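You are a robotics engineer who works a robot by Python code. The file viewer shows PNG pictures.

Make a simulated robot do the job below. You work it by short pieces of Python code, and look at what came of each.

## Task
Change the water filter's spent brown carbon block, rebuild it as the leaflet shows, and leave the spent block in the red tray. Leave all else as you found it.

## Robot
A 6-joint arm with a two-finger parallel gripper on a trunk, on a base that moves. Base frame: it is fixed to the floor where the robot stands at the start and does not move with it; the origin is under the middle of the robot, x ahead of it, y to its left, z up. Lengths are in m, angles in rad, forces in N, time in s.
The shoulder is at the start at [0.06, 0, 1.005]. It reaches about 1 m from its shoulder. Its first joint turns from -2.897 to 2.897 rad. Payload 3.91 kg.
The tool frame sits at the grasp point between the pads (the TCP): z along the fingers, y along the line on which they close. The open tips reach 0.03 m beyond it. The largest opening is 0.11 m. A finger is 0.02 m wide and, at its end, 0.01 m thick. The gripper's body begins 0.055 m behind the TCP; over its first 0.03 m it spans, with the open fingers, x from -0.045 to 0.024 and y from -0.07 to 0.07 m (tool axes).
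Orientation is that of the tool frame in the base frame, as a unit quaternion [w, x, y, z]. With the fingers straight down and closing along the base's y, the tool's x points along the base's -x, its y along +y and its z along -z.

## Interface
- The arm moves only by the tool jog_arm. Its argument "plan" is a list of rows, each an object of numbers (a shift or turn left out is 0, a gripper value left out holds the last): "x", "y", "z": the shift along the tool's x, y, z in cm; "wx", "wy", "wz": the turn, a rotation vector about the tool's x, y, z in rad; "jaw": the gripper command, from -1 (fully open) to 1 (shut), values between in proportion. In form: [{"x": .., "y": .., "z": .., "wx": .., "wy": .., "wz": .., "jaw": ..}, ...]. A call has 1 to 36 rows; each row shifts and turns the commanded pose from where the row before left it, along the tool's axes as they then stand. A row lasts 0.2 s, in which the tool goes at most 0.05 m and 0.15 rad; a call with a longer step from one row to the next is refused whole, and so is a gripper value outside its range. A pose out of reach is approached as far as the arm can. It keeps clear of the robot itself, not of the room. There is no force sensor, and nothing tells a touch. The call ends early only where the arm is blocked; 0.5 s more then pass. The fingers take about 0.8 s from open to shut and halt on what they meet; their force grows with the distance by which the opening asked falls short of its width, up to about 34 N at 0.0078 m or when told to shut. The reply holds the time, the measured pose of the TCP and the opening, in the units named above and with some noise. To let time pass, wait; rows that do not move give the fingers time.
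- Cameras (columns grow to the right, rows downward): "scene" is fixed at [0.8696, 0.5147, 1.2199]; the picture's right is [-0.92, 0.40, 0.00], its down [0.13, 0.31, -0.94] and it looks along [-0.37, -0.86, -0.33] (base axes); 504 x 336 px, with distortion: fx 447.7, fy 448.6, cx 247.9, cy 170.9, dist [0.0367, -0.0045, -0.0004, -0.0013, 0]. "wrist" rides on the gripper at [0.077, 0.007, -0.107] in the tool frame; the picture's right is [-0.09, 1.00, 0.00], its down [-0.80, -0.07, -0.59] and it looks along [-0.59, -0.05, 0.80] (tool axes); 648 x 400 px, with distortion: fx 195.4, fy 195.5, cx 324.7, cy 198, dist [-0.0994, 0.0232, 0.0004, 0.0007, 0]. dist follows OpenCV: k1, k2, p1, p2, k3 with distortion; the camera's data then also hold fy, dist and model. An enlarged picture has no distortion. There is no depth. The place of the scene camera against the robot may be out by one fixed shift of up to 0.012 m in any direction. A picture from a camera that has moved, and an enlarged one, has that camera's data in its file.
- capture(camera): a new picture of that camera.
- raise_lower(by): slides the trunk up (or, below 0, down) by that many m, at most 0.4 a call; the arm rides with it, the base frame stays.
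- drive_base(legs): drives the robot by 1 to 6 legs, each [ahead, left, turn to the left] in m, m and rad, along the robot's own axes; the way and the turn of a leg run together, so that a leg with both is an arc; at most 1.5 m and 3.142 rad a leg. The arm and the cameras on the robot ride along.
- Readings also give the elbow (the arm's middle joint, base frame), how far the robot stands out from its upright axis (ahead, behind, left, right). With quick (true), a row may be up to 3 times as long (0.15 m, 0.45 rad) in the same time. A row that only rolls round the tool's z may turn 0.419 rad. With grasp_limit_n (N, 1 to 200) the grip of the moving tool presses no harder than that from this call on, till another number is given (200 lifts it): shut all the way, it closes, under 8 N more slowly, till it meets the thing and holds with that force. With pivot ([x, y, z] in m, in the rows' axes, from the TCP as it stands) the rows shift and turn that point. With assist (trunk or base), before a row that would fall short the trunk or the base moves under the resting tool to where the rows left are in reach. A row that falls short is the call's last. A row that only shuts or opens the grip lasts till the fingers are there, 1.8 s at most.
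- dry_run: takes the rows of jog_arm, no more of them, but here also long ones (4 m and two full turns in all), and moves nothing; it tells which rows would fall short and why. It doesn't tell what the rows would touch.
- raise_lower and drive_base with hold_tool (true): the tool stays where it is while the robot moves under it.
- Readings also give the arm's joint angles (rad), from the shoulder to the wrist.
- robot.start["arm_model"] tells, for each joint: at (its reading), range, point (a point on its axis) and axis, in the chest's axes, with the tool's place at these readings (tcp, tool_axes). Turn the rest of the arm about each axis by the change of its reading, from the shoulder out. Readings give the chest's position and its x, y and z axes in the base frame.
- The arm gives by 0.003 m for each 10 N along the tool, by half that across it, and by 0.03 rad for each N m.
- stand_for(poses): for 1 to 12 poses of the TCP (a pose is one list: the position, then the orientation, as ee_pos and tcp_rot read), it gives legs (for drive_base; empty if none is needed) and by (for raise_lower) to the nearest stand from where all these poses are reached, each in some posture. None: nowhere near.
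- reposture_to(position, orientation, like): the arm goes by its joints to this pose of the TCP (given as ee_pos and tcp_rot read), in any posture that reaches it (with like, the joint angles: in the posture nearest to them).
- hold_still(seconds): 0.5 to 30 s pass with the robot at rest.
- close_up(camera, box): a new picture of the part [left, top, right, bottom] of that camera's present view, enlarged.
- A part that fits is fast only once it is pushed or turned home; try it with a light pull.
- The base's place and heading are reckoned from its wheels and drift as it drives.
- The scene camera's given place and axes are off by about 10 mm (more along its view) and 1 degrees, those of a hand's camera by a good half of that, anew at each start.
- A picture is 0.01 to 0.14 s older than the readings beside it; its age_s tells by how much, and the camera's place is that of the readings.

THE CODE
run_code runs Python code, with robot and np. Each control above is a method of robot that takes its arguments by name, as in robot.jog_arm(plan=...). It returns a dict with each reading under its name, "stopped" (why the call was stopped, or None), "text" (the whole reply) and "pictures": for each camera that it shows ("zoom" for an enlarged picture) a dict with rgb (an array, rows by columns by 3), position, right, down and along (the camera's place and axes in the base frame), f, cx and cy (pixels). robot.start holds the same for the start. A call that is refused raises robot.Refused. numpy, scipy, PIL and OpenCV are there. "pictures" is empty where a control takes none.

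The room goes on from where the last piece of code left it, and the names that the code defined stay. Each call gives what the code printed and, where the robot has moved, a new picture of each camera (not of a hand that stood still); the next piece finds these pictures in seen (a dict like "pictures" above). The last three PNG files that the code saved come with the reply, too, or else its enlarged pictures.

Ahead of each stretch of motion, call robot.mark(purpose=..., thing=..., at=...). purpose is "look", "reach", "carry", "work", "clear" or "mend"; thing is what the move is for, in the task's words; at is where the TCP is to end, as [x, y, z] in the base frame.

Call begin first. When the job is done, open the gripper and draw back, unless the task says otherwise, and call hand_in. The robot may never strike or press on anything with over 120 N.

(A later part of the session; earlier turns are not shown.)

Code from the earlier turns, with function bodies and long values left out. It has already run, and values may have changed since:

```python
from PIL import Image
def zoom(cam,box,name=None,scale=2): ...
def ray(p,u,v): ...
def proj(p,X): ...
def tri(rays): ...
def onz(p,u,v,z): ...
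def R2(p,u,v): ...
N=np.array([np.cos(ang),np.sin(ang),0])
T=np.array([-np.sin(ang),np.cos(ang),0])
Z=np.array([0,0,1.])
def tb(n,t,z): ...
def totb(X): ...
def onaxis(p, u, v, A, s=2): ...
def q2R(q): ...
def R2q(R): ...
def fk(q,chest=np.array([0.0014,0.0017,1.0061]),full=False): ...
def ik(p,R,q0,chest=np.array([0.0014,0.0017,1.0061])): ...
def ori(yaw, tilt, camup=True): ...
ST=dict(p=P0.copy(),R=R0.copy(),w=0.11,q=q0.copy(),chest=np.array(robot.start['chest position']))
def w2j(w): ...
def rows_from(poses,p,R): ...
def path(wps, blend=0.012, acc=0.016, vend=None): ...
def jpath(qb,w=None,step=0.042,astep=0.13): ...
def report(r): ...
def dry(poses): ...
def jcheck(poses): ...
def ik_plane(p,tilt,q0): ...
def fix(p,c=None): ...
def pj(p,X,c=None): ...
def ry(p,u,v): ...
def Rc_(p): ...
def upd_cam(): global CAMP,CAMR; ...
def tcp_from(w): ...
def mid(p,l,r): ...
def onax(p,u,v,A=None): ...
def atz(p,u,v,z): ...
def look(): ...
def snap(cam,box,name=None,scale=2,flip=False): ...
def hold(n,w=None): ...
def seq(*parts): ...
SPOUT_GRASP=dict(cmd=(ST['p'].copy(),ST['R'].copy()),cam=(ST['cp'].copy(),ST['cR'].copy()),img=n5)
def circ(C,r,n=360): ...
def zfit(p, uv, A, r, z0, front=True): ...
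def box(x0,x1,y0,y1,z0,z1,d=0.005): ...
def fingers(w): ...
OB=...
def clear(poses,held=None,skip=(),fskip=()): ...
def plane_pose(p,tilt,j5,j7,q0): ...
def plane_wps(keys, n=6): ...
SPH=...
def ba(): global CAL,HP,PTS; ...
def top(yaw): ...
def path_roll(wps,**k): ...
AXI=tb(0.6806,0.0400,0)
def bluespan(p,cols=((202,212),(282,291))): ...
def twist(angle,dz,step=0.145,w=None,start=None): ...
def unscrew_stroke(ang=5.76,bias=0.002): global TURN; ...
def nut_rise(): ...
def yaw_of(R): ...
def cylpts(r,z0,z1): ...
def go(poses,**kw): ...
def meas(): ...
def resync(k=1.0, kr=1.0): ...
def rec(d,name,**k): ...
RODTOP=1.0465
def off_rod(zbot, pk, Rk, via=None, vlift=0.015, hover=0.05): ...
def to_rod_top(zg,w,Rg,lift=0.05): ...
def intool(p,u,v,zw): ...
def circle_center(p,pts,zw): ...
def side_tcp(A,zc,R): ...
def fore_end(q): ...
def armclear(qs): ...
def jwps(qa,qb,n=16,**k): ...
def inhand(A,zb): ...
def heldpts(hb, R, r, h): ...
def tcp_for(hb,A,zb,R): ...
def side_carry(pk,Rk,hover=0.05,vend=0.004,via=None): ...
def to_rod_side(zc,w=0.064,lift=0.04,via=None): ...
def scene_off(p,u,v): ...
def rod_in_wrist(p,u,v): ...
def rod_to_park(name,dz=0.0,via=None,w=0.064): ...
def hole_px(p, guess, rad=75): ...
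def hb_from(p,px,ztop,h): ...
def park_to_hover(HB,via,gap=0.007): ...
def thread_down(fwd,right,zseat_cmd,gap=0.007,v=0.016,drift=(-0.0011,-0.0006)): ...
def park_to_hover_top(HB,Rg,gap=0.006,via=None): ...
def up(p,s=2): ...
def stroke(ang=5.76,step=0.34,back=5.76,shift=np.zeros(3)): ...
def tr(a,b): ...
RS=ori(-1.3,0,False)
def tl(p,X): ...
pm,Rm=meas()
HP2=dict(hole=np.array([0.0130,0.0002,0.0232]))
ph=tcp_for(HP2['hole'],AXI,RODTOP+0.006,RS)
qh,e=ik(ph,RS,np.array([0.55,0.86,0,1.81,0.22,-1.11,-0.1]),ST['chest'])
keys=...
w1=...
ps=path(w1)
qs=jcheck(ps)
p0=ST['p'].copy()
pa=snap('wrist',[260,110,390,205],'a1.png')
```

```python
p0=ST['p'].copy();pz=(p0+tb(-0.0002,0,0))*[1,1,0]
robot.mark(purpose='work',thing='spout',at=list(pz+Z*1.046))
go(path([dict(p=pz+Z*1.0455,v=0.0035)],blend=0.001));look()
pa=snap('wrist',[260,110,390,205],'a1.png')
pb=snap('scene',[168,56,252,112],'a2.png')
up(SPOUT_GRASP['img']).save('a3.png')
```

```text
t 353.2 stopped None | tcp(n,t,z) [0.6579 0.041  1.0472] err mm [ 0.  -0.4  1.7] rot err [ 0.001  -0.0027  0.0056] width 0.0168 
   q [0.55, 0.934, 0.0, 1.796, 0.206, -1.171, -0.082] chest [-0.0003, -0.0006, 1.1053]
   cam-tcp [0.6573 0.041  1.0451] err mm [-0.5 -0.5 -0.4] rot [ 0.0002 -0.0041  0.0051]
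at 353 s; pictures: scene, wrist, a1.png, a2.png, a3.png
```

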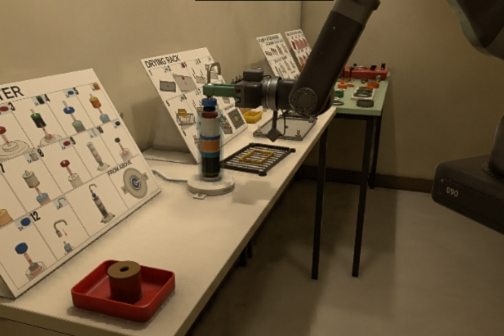

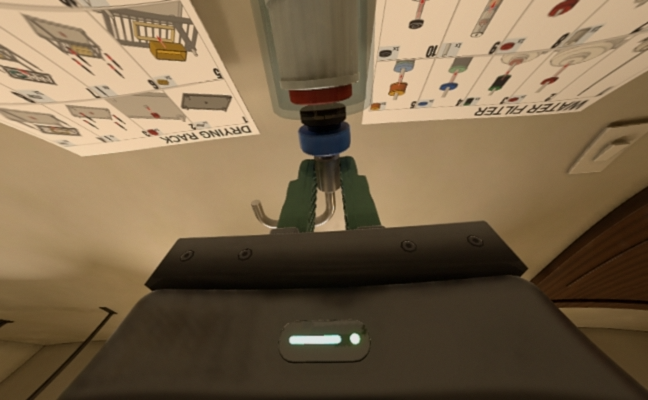

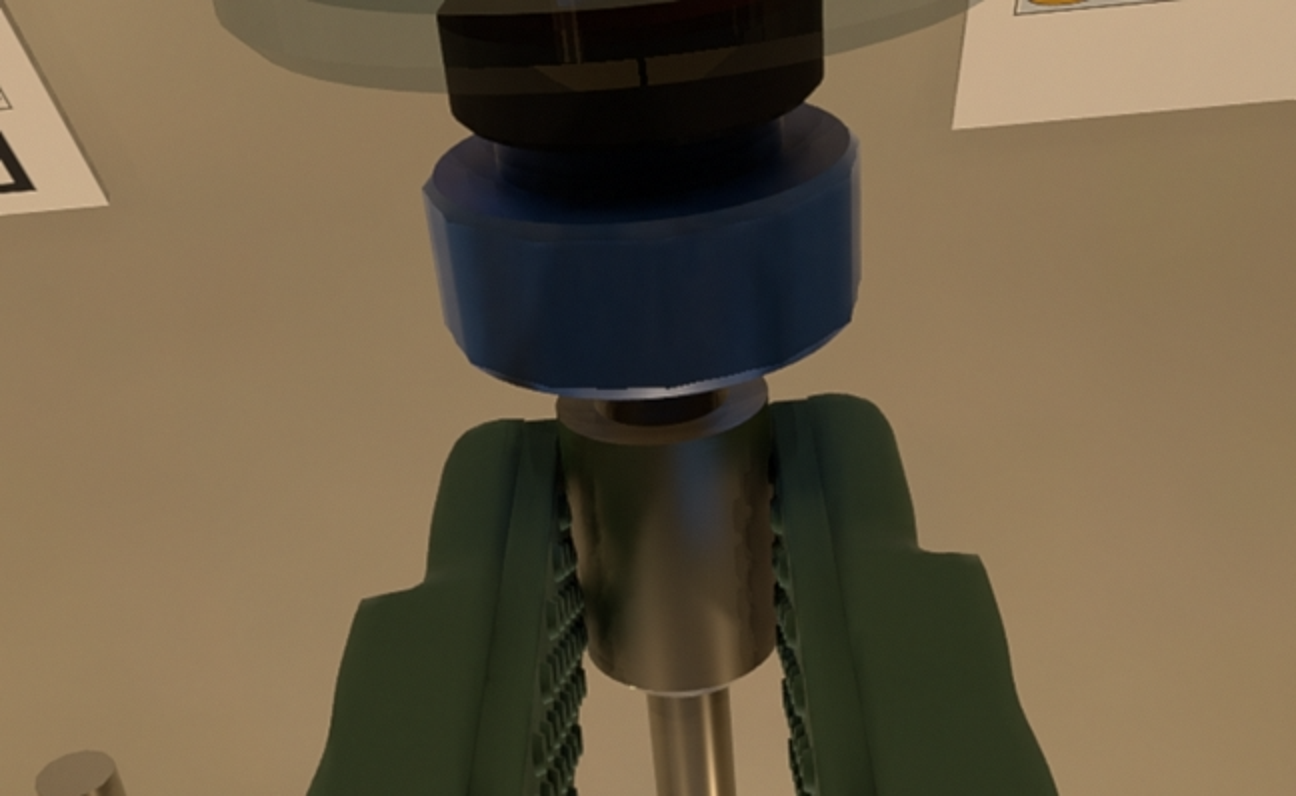

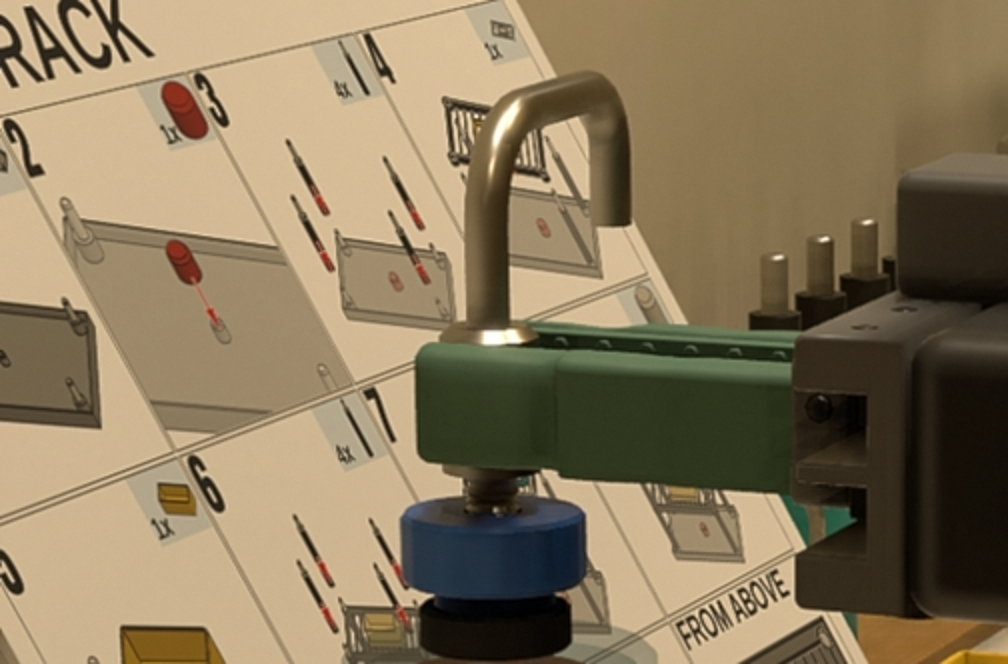

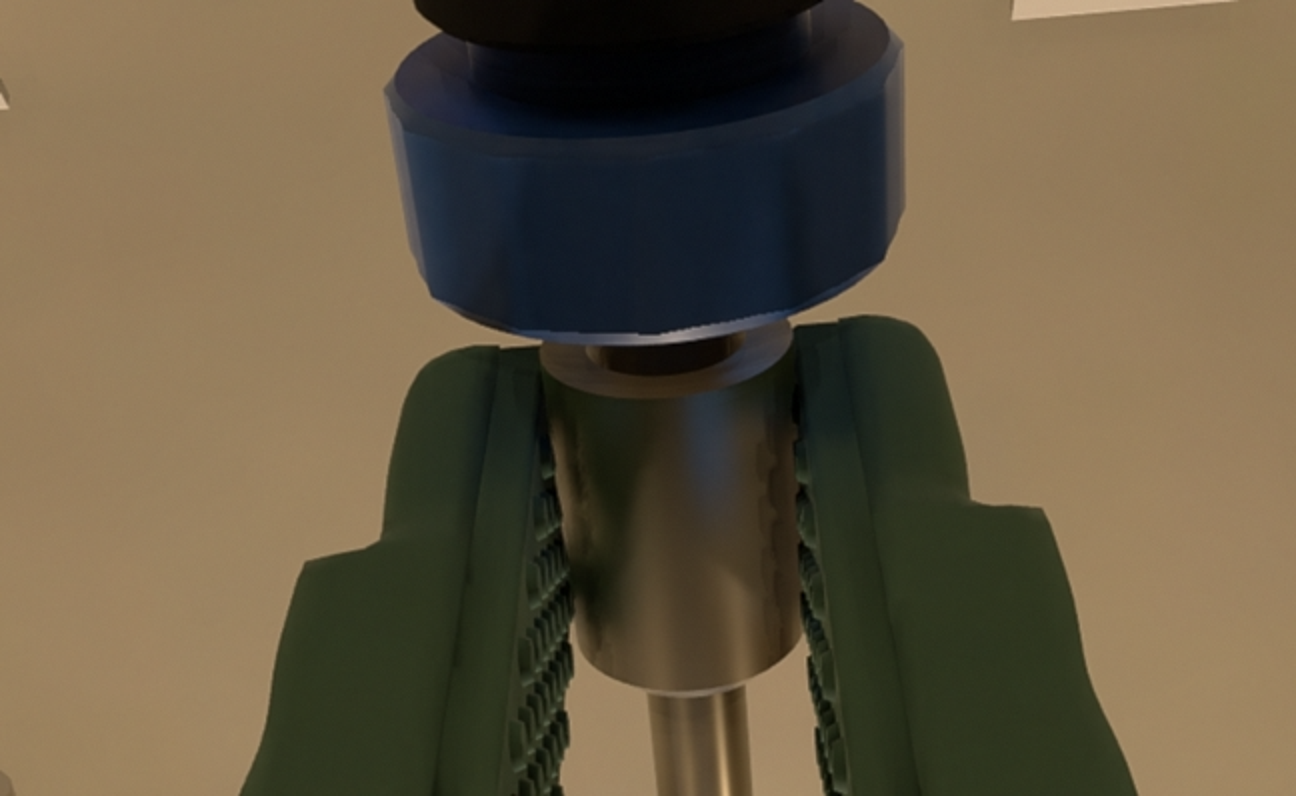

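```python
def endy(p):
    a=p['rgb'].astype(float).sum(2)
    # lower edge of the spout's end, and upper edge of its arch
    c=a[100:125,303:311].mean(1);g=np.diff(c);i=np.argmax(g);w=g[max(i-2,0):i+3].clip(0);y1=100+0.5+(w*np.arange(max(i-2,0),i+3)).sum()/w.sum()
    return round(y1*2,1)
print('end y',endy(pb))
p0=ST['p'].copy()
go([(p0-Z*0.0012,ST['R'],None),(p0-Z*0.0026,ST['R'],None),(p0-Z*0.004,ST['R'],None),(p0-Z*0.004,ST['R'],None)]);look()
pa=snap('wrist',[260,110,390,205],'a1.png')
pb=snap('scene',[168,56,252,112],'a2.png');print('end y',endy(pb))
```

```text
end y 226.0
t 354.0 stopped None | tcp(n,t,z) [0.6579 0.041  1.0469] err mm [ 0.  -0.4  5.4] rot err [ 0.     -0.0165  0.0025] width 0.0168 
   q [0.55, 0.942, 0.0, 1.792, 0.204, -1.187, -0.08] chest [0.0009, 0.0003, 1.1047]
   cam-tcp [0.658  0.0398 1.0456] err mm [ 0.2 -1.6  4.1] rot [-0.0004 -0.0167  0.0044]
end y 226.0
at 354 s; pictures: scene, wrist, a1.png, a2.png
```

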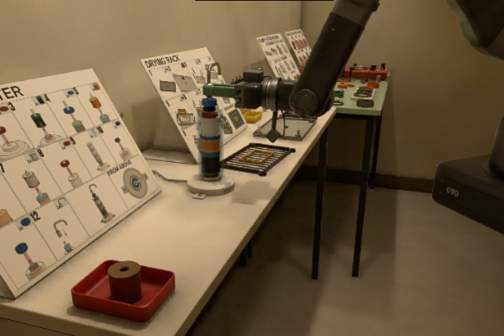

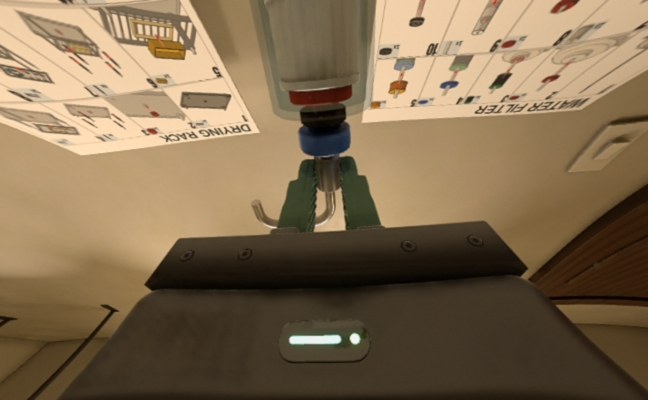

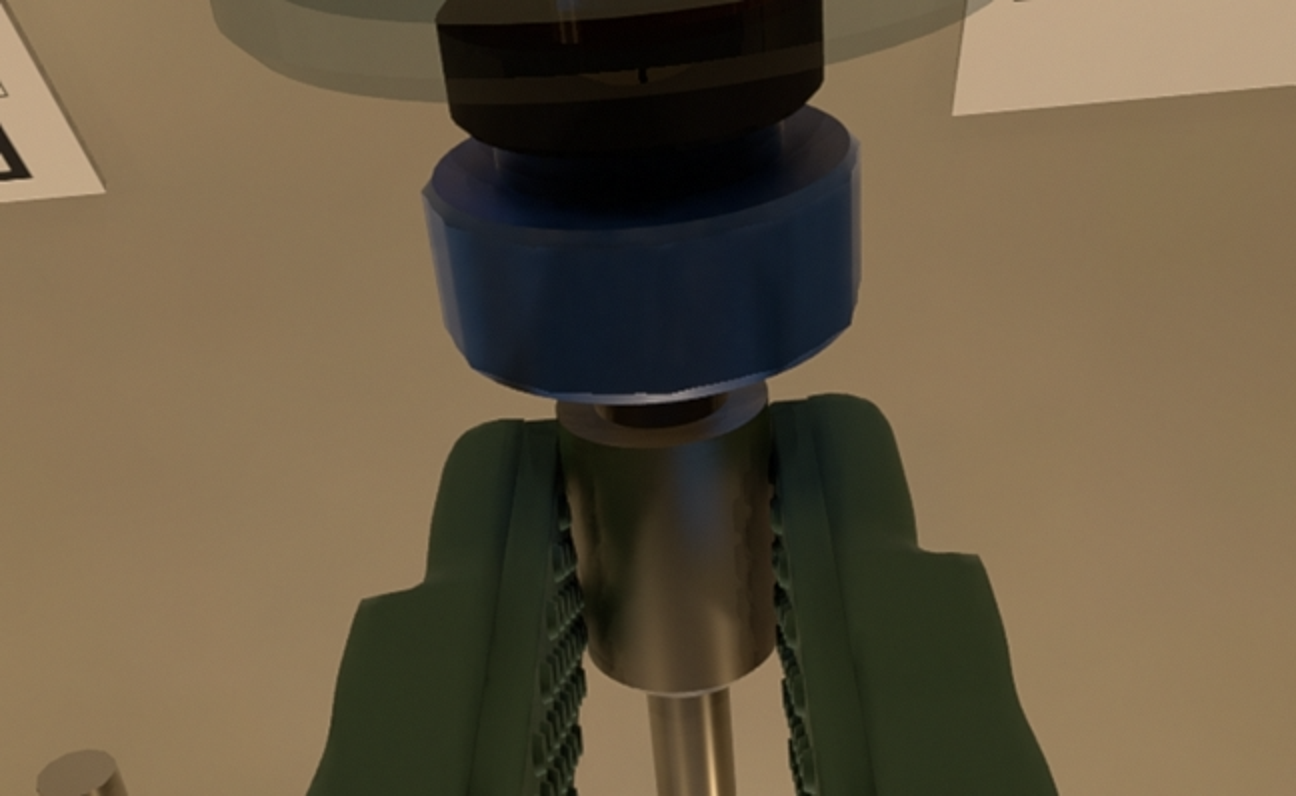

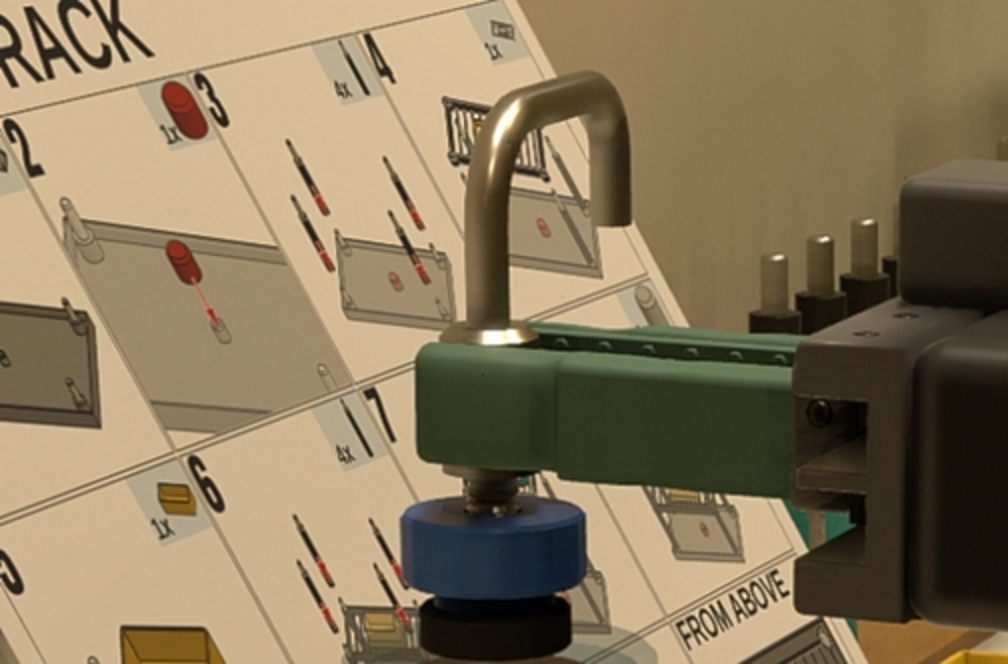

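```python
p0=ST['p'].copy();R0=ST['R'].copy();pz=p0*[1,1,0]
go([(pz+Z*1.0438,R0,0.0),(pz+Z*1.0458,R0,0.0),(pz+Z*1.0462,R0,0.0),(pz+Z*1.047,R0,0.0),(pz+Z*1.048,R0,0.0),(pz+Z*1.049,R0,0.0)],grasp_limit_n=3);look()
pa=snap('wrist',[260,110,390,205],'a1.png')
pb=snap('scene',[168,56,252,112],'a2.png');print('end y',endy(pb))
```

```text
t 355.5 stopped None | tcp(n,t,z) [0.6586 0.041  1.0477] err mm [ 0.8 -0.4 -1.3] rot err [0.0006 0.0108 0.0038] width 0.0181 
   q [0.552, 0.925, 0.0, 1.798, 0.204, -1.152, -0.082] chest [0.0014, -0.0018, 1.1046]
   cam-tcp [0.659  0.04   1.0468] err mm [ 1.2 -1.4 -2.2] rot [0.001  0.0073 0.0049]
end y 226.0
at 355 s; pictures: scene, wrist, a1.png, a2.png
```

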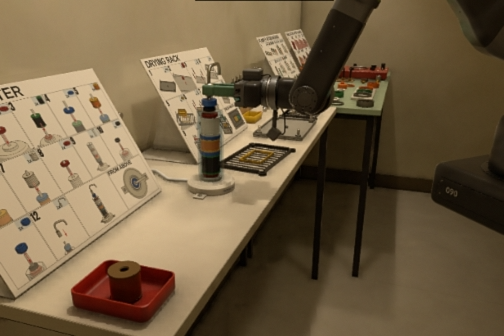

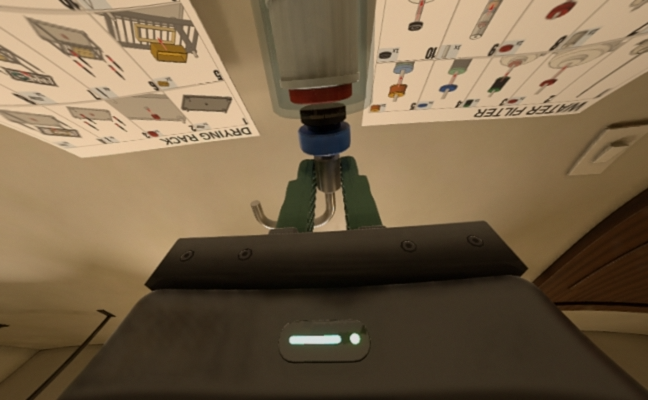

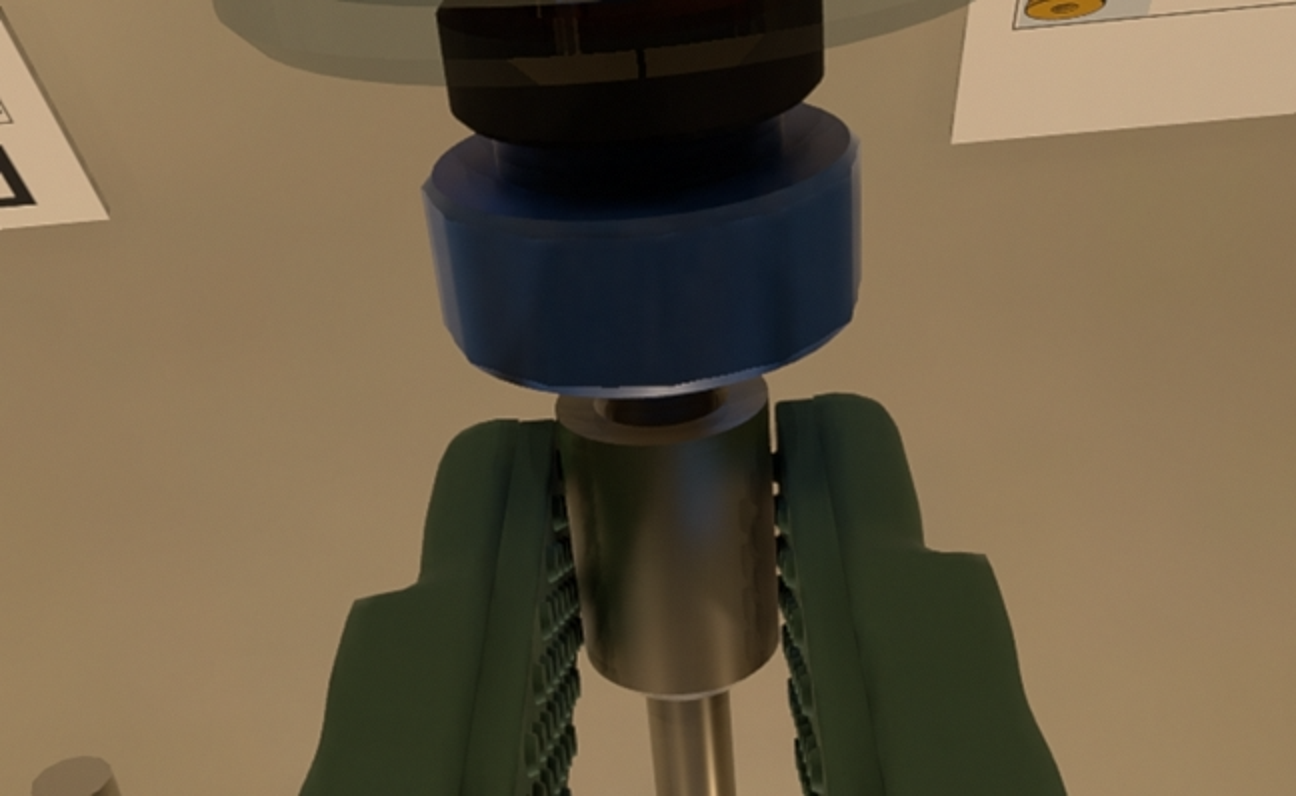

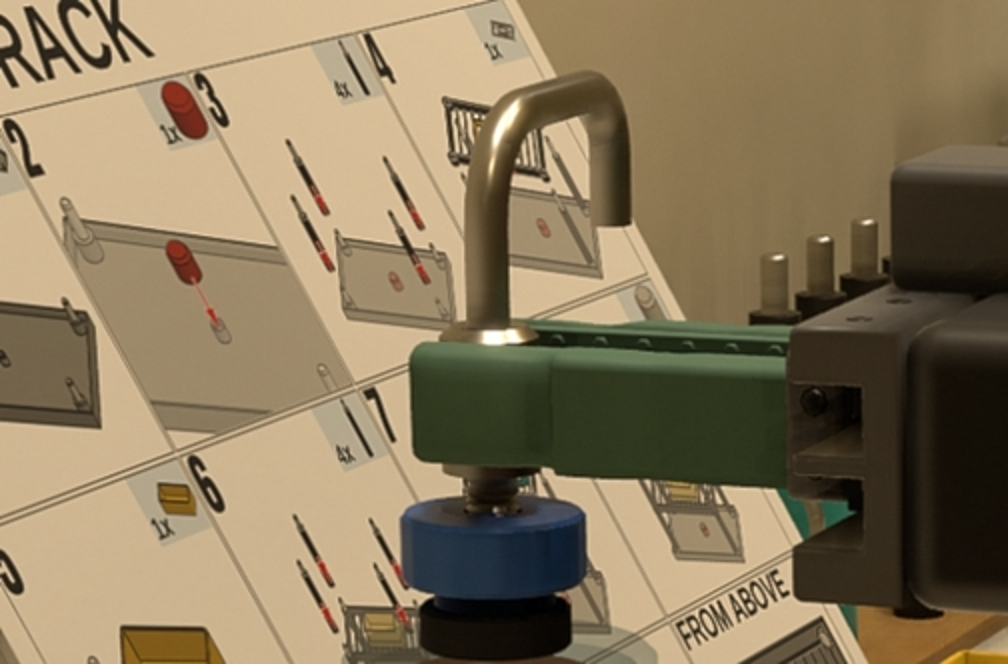

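```python
p0=ST['p'].copy();R0=ST['R'].copy();pe=p0-R0[:,2]*0.12+Z*0.02
ps=seq([(p0-Z*0.001,R0,0.045),(p0-Z*0.001,R0,0.045)])
ST_w=ST['w'];ST['w']=0.045;pp=ST['p'];ST['p']=p0-Z*0.001
ps2=path([dict(p=p0-R0[:,2]*0.05,v=0.02,w=0.047),dict(p=pe,v=0.03,w=0.10)])
ST['w']=ST_w;ST['p']=pp
ps=ps+ps2
clear(ps);qs=jcheck(ps)
dr=robot.dry_run(plan=rows_from(ps,ST['p'],ST['R']))['text'];print(dr)
if 'every row is in reach' in dr:
    robot.mark(purpose='clear',thing='spout',at=list(pe))
    go(ps,grasp_limit_n=200);look()
    pb=snap('scene',[168,56,252,112],'a2.png');print('end y',endy(pb))
    pc=snap('scene',[110,56,320,206],'a3.png')
    pd=snap('scene',[50,230,200,330],'a1.png')
```

```text
rows 9 {'fing-rod': (0.0169, 0), 'fing-nut_on': (0.0147, 0)}
rows 9 min [ 0.46  0.82  0.    1.8   0.22 -1.39 -0.09] max [ 0.54  0.93  0.    2.14  0.29 -1.16 -0.05] step [0.02 0.03 0.   0.07 0.02 0.04 0.01]
every row is in reach
t 358.2 stopped None | tcp(n,t,z) [0.5413 0.0417 1.0681] err mm [ 3.4 -2.5 -0.9] rot err [-0.0001  0.0045  0.0038] width 0.1 
   q [0.483, 0.815, 0.0, 2.135, 0.26, -1.381, -0.049] chest [0.0015, -0.0, 1.1036]
   cam-tcp [0.54   0.0408 1.0691] err mm [ 2.2 -3.4  0.1] rot [-0.0007  0.0046  0.0038]
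end y 226.0
at 358 s; pictures: scene, wrist, a2.png, a3.png, a1.png
```

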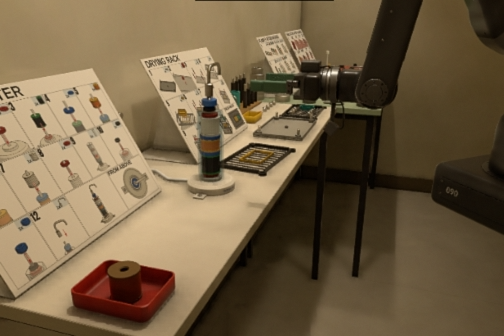

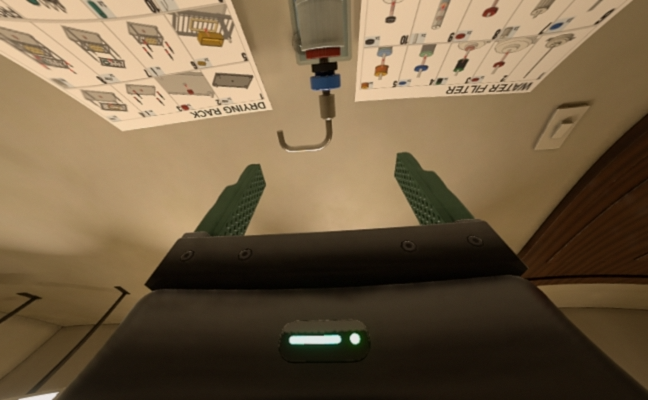

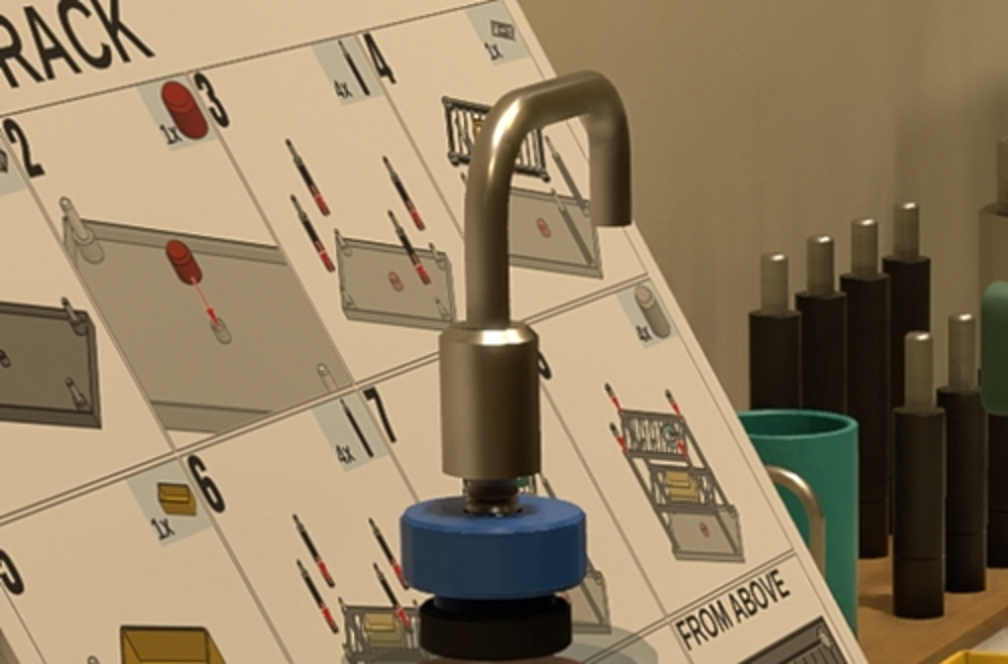

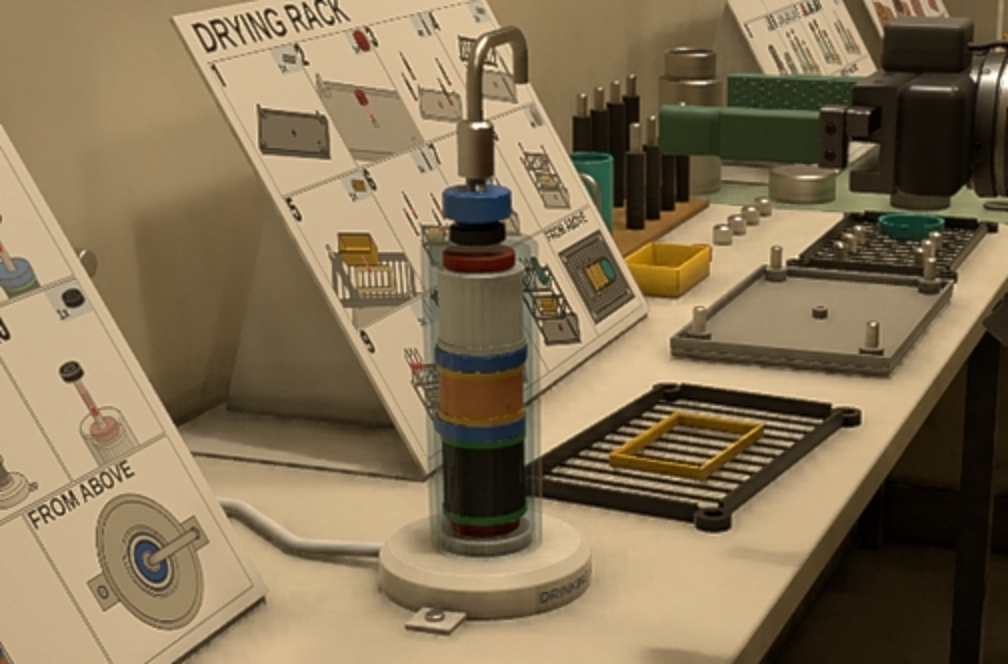

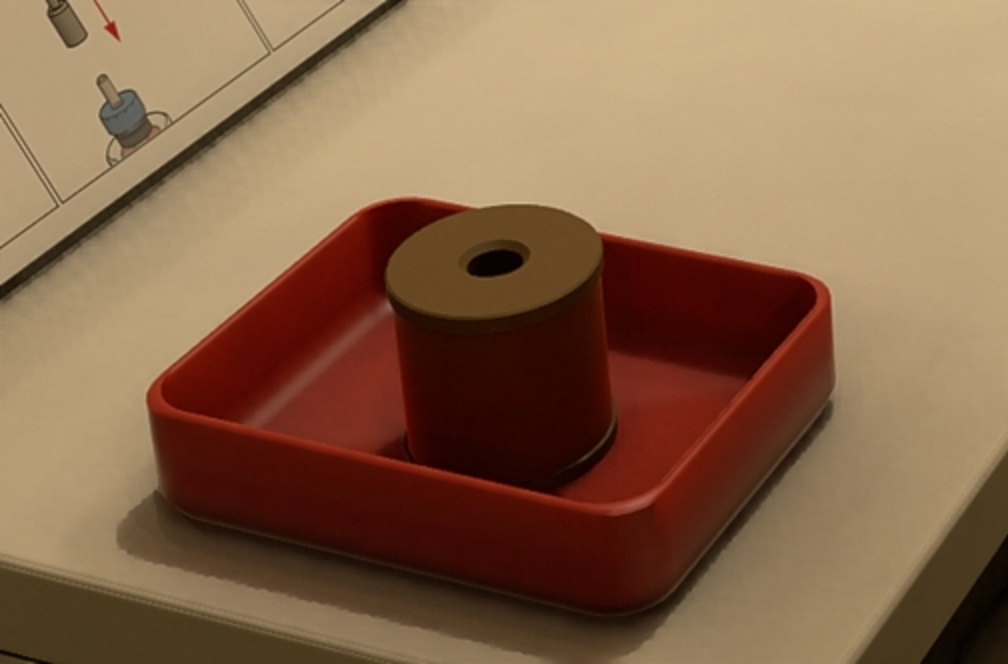

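```python
s0=robot.start['pictures']['scene']['rgb'];s1=robot.capture(camera='scene')['pictures']['scene']['rgb']
Image.fromarray(np.vstack([s0,s1])).resize((1008,1344),Image.BICUBIC).save('a1.png')
pl=snap('scene',[0,66,170,300],'a2.png',scale=3)
pb=snap('scene',[168,66,252,122]);print(bluespan(pb))
Image.fromarray(np.hstack([s0[55:200,185:235],s1[55:200,185:235]])).resize((700,1015),Image.BICUBIC).save('a3.png')
```

```text
[(212.34, 27.8), (212.97, 39.4)]
at 358 s; pictures: a1.png, a2.png, a3.png
```

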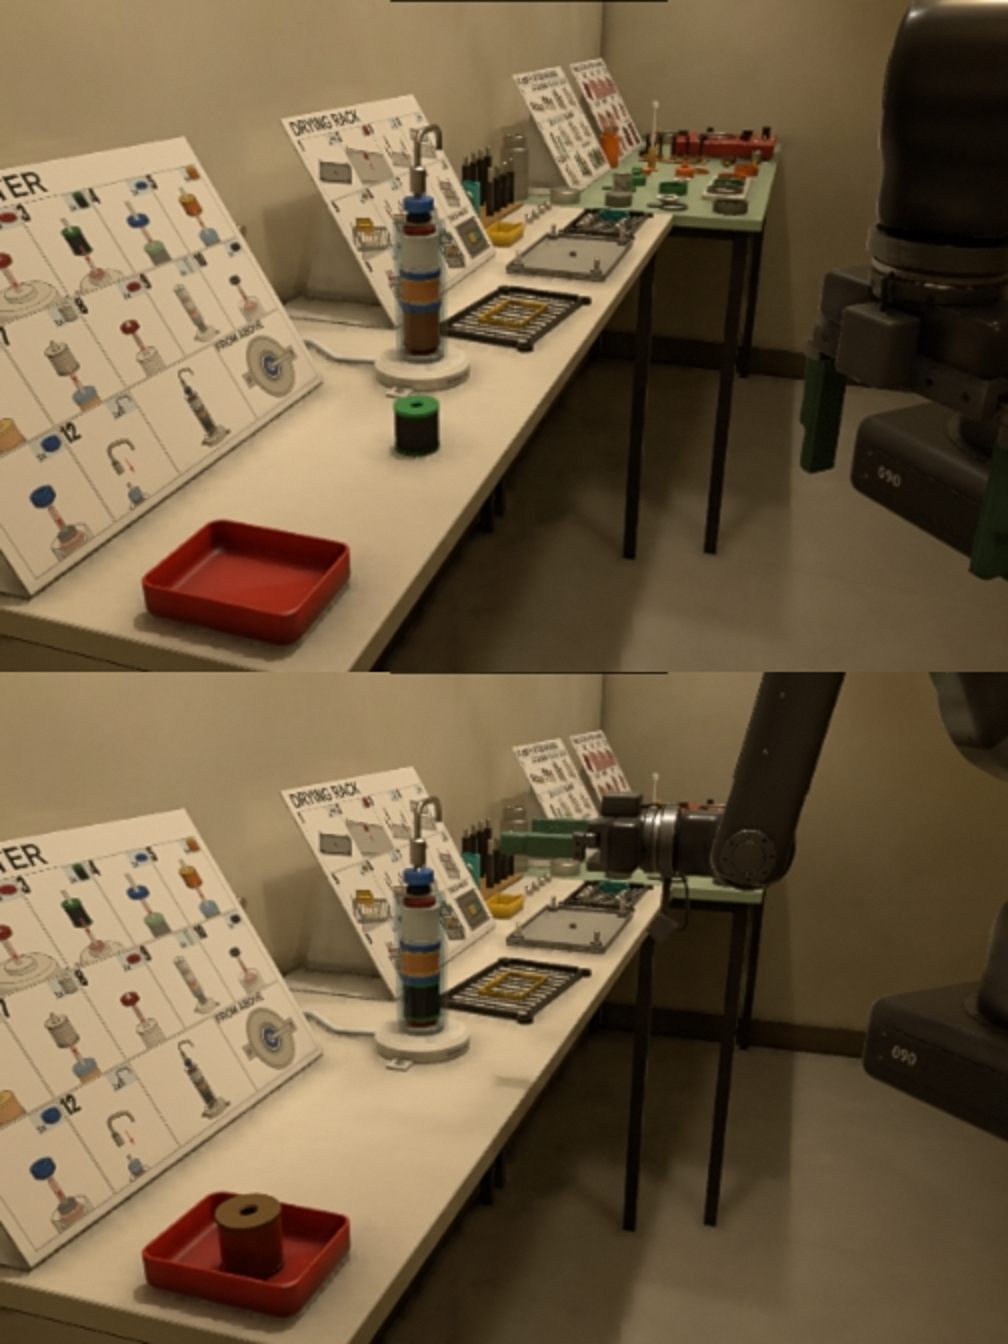

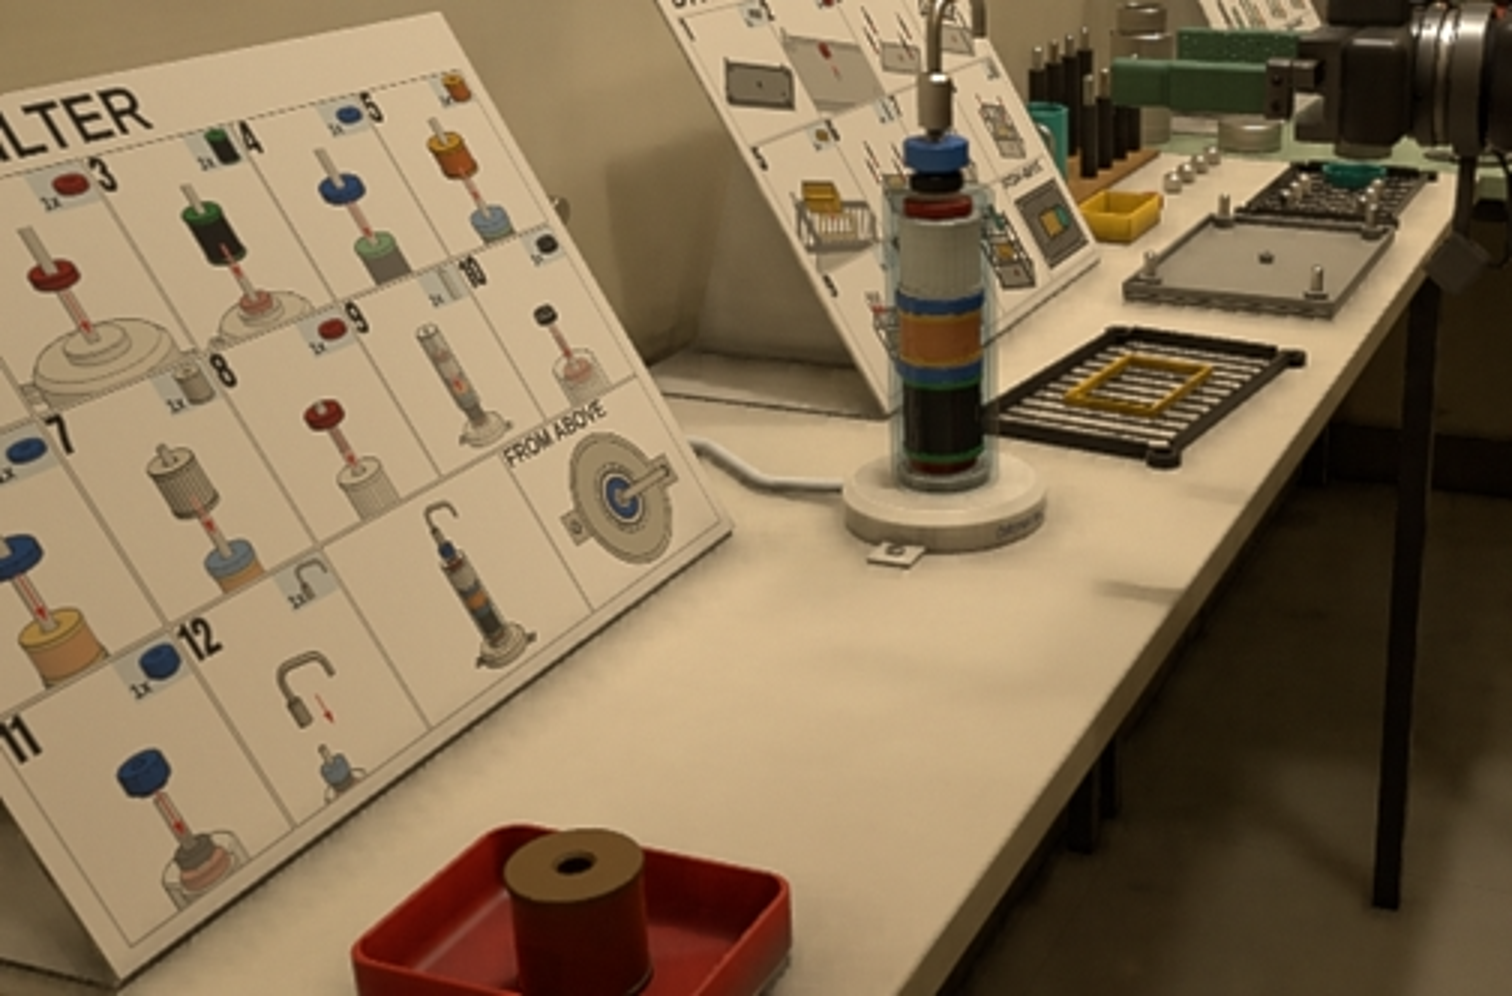

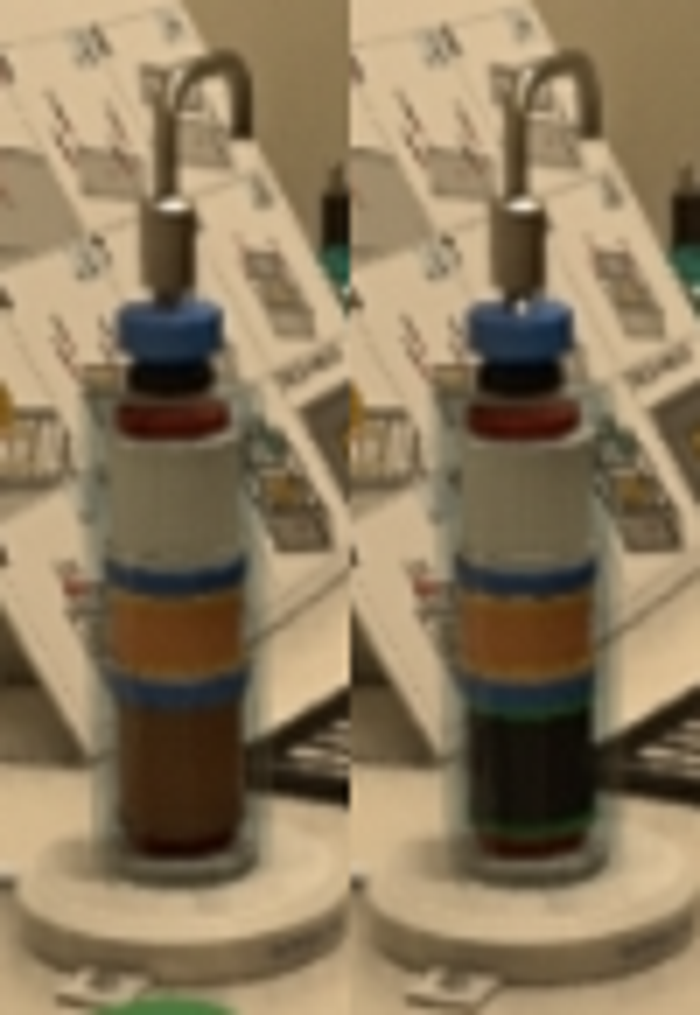

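Request:
hand_in()

```text
Handed in.
```

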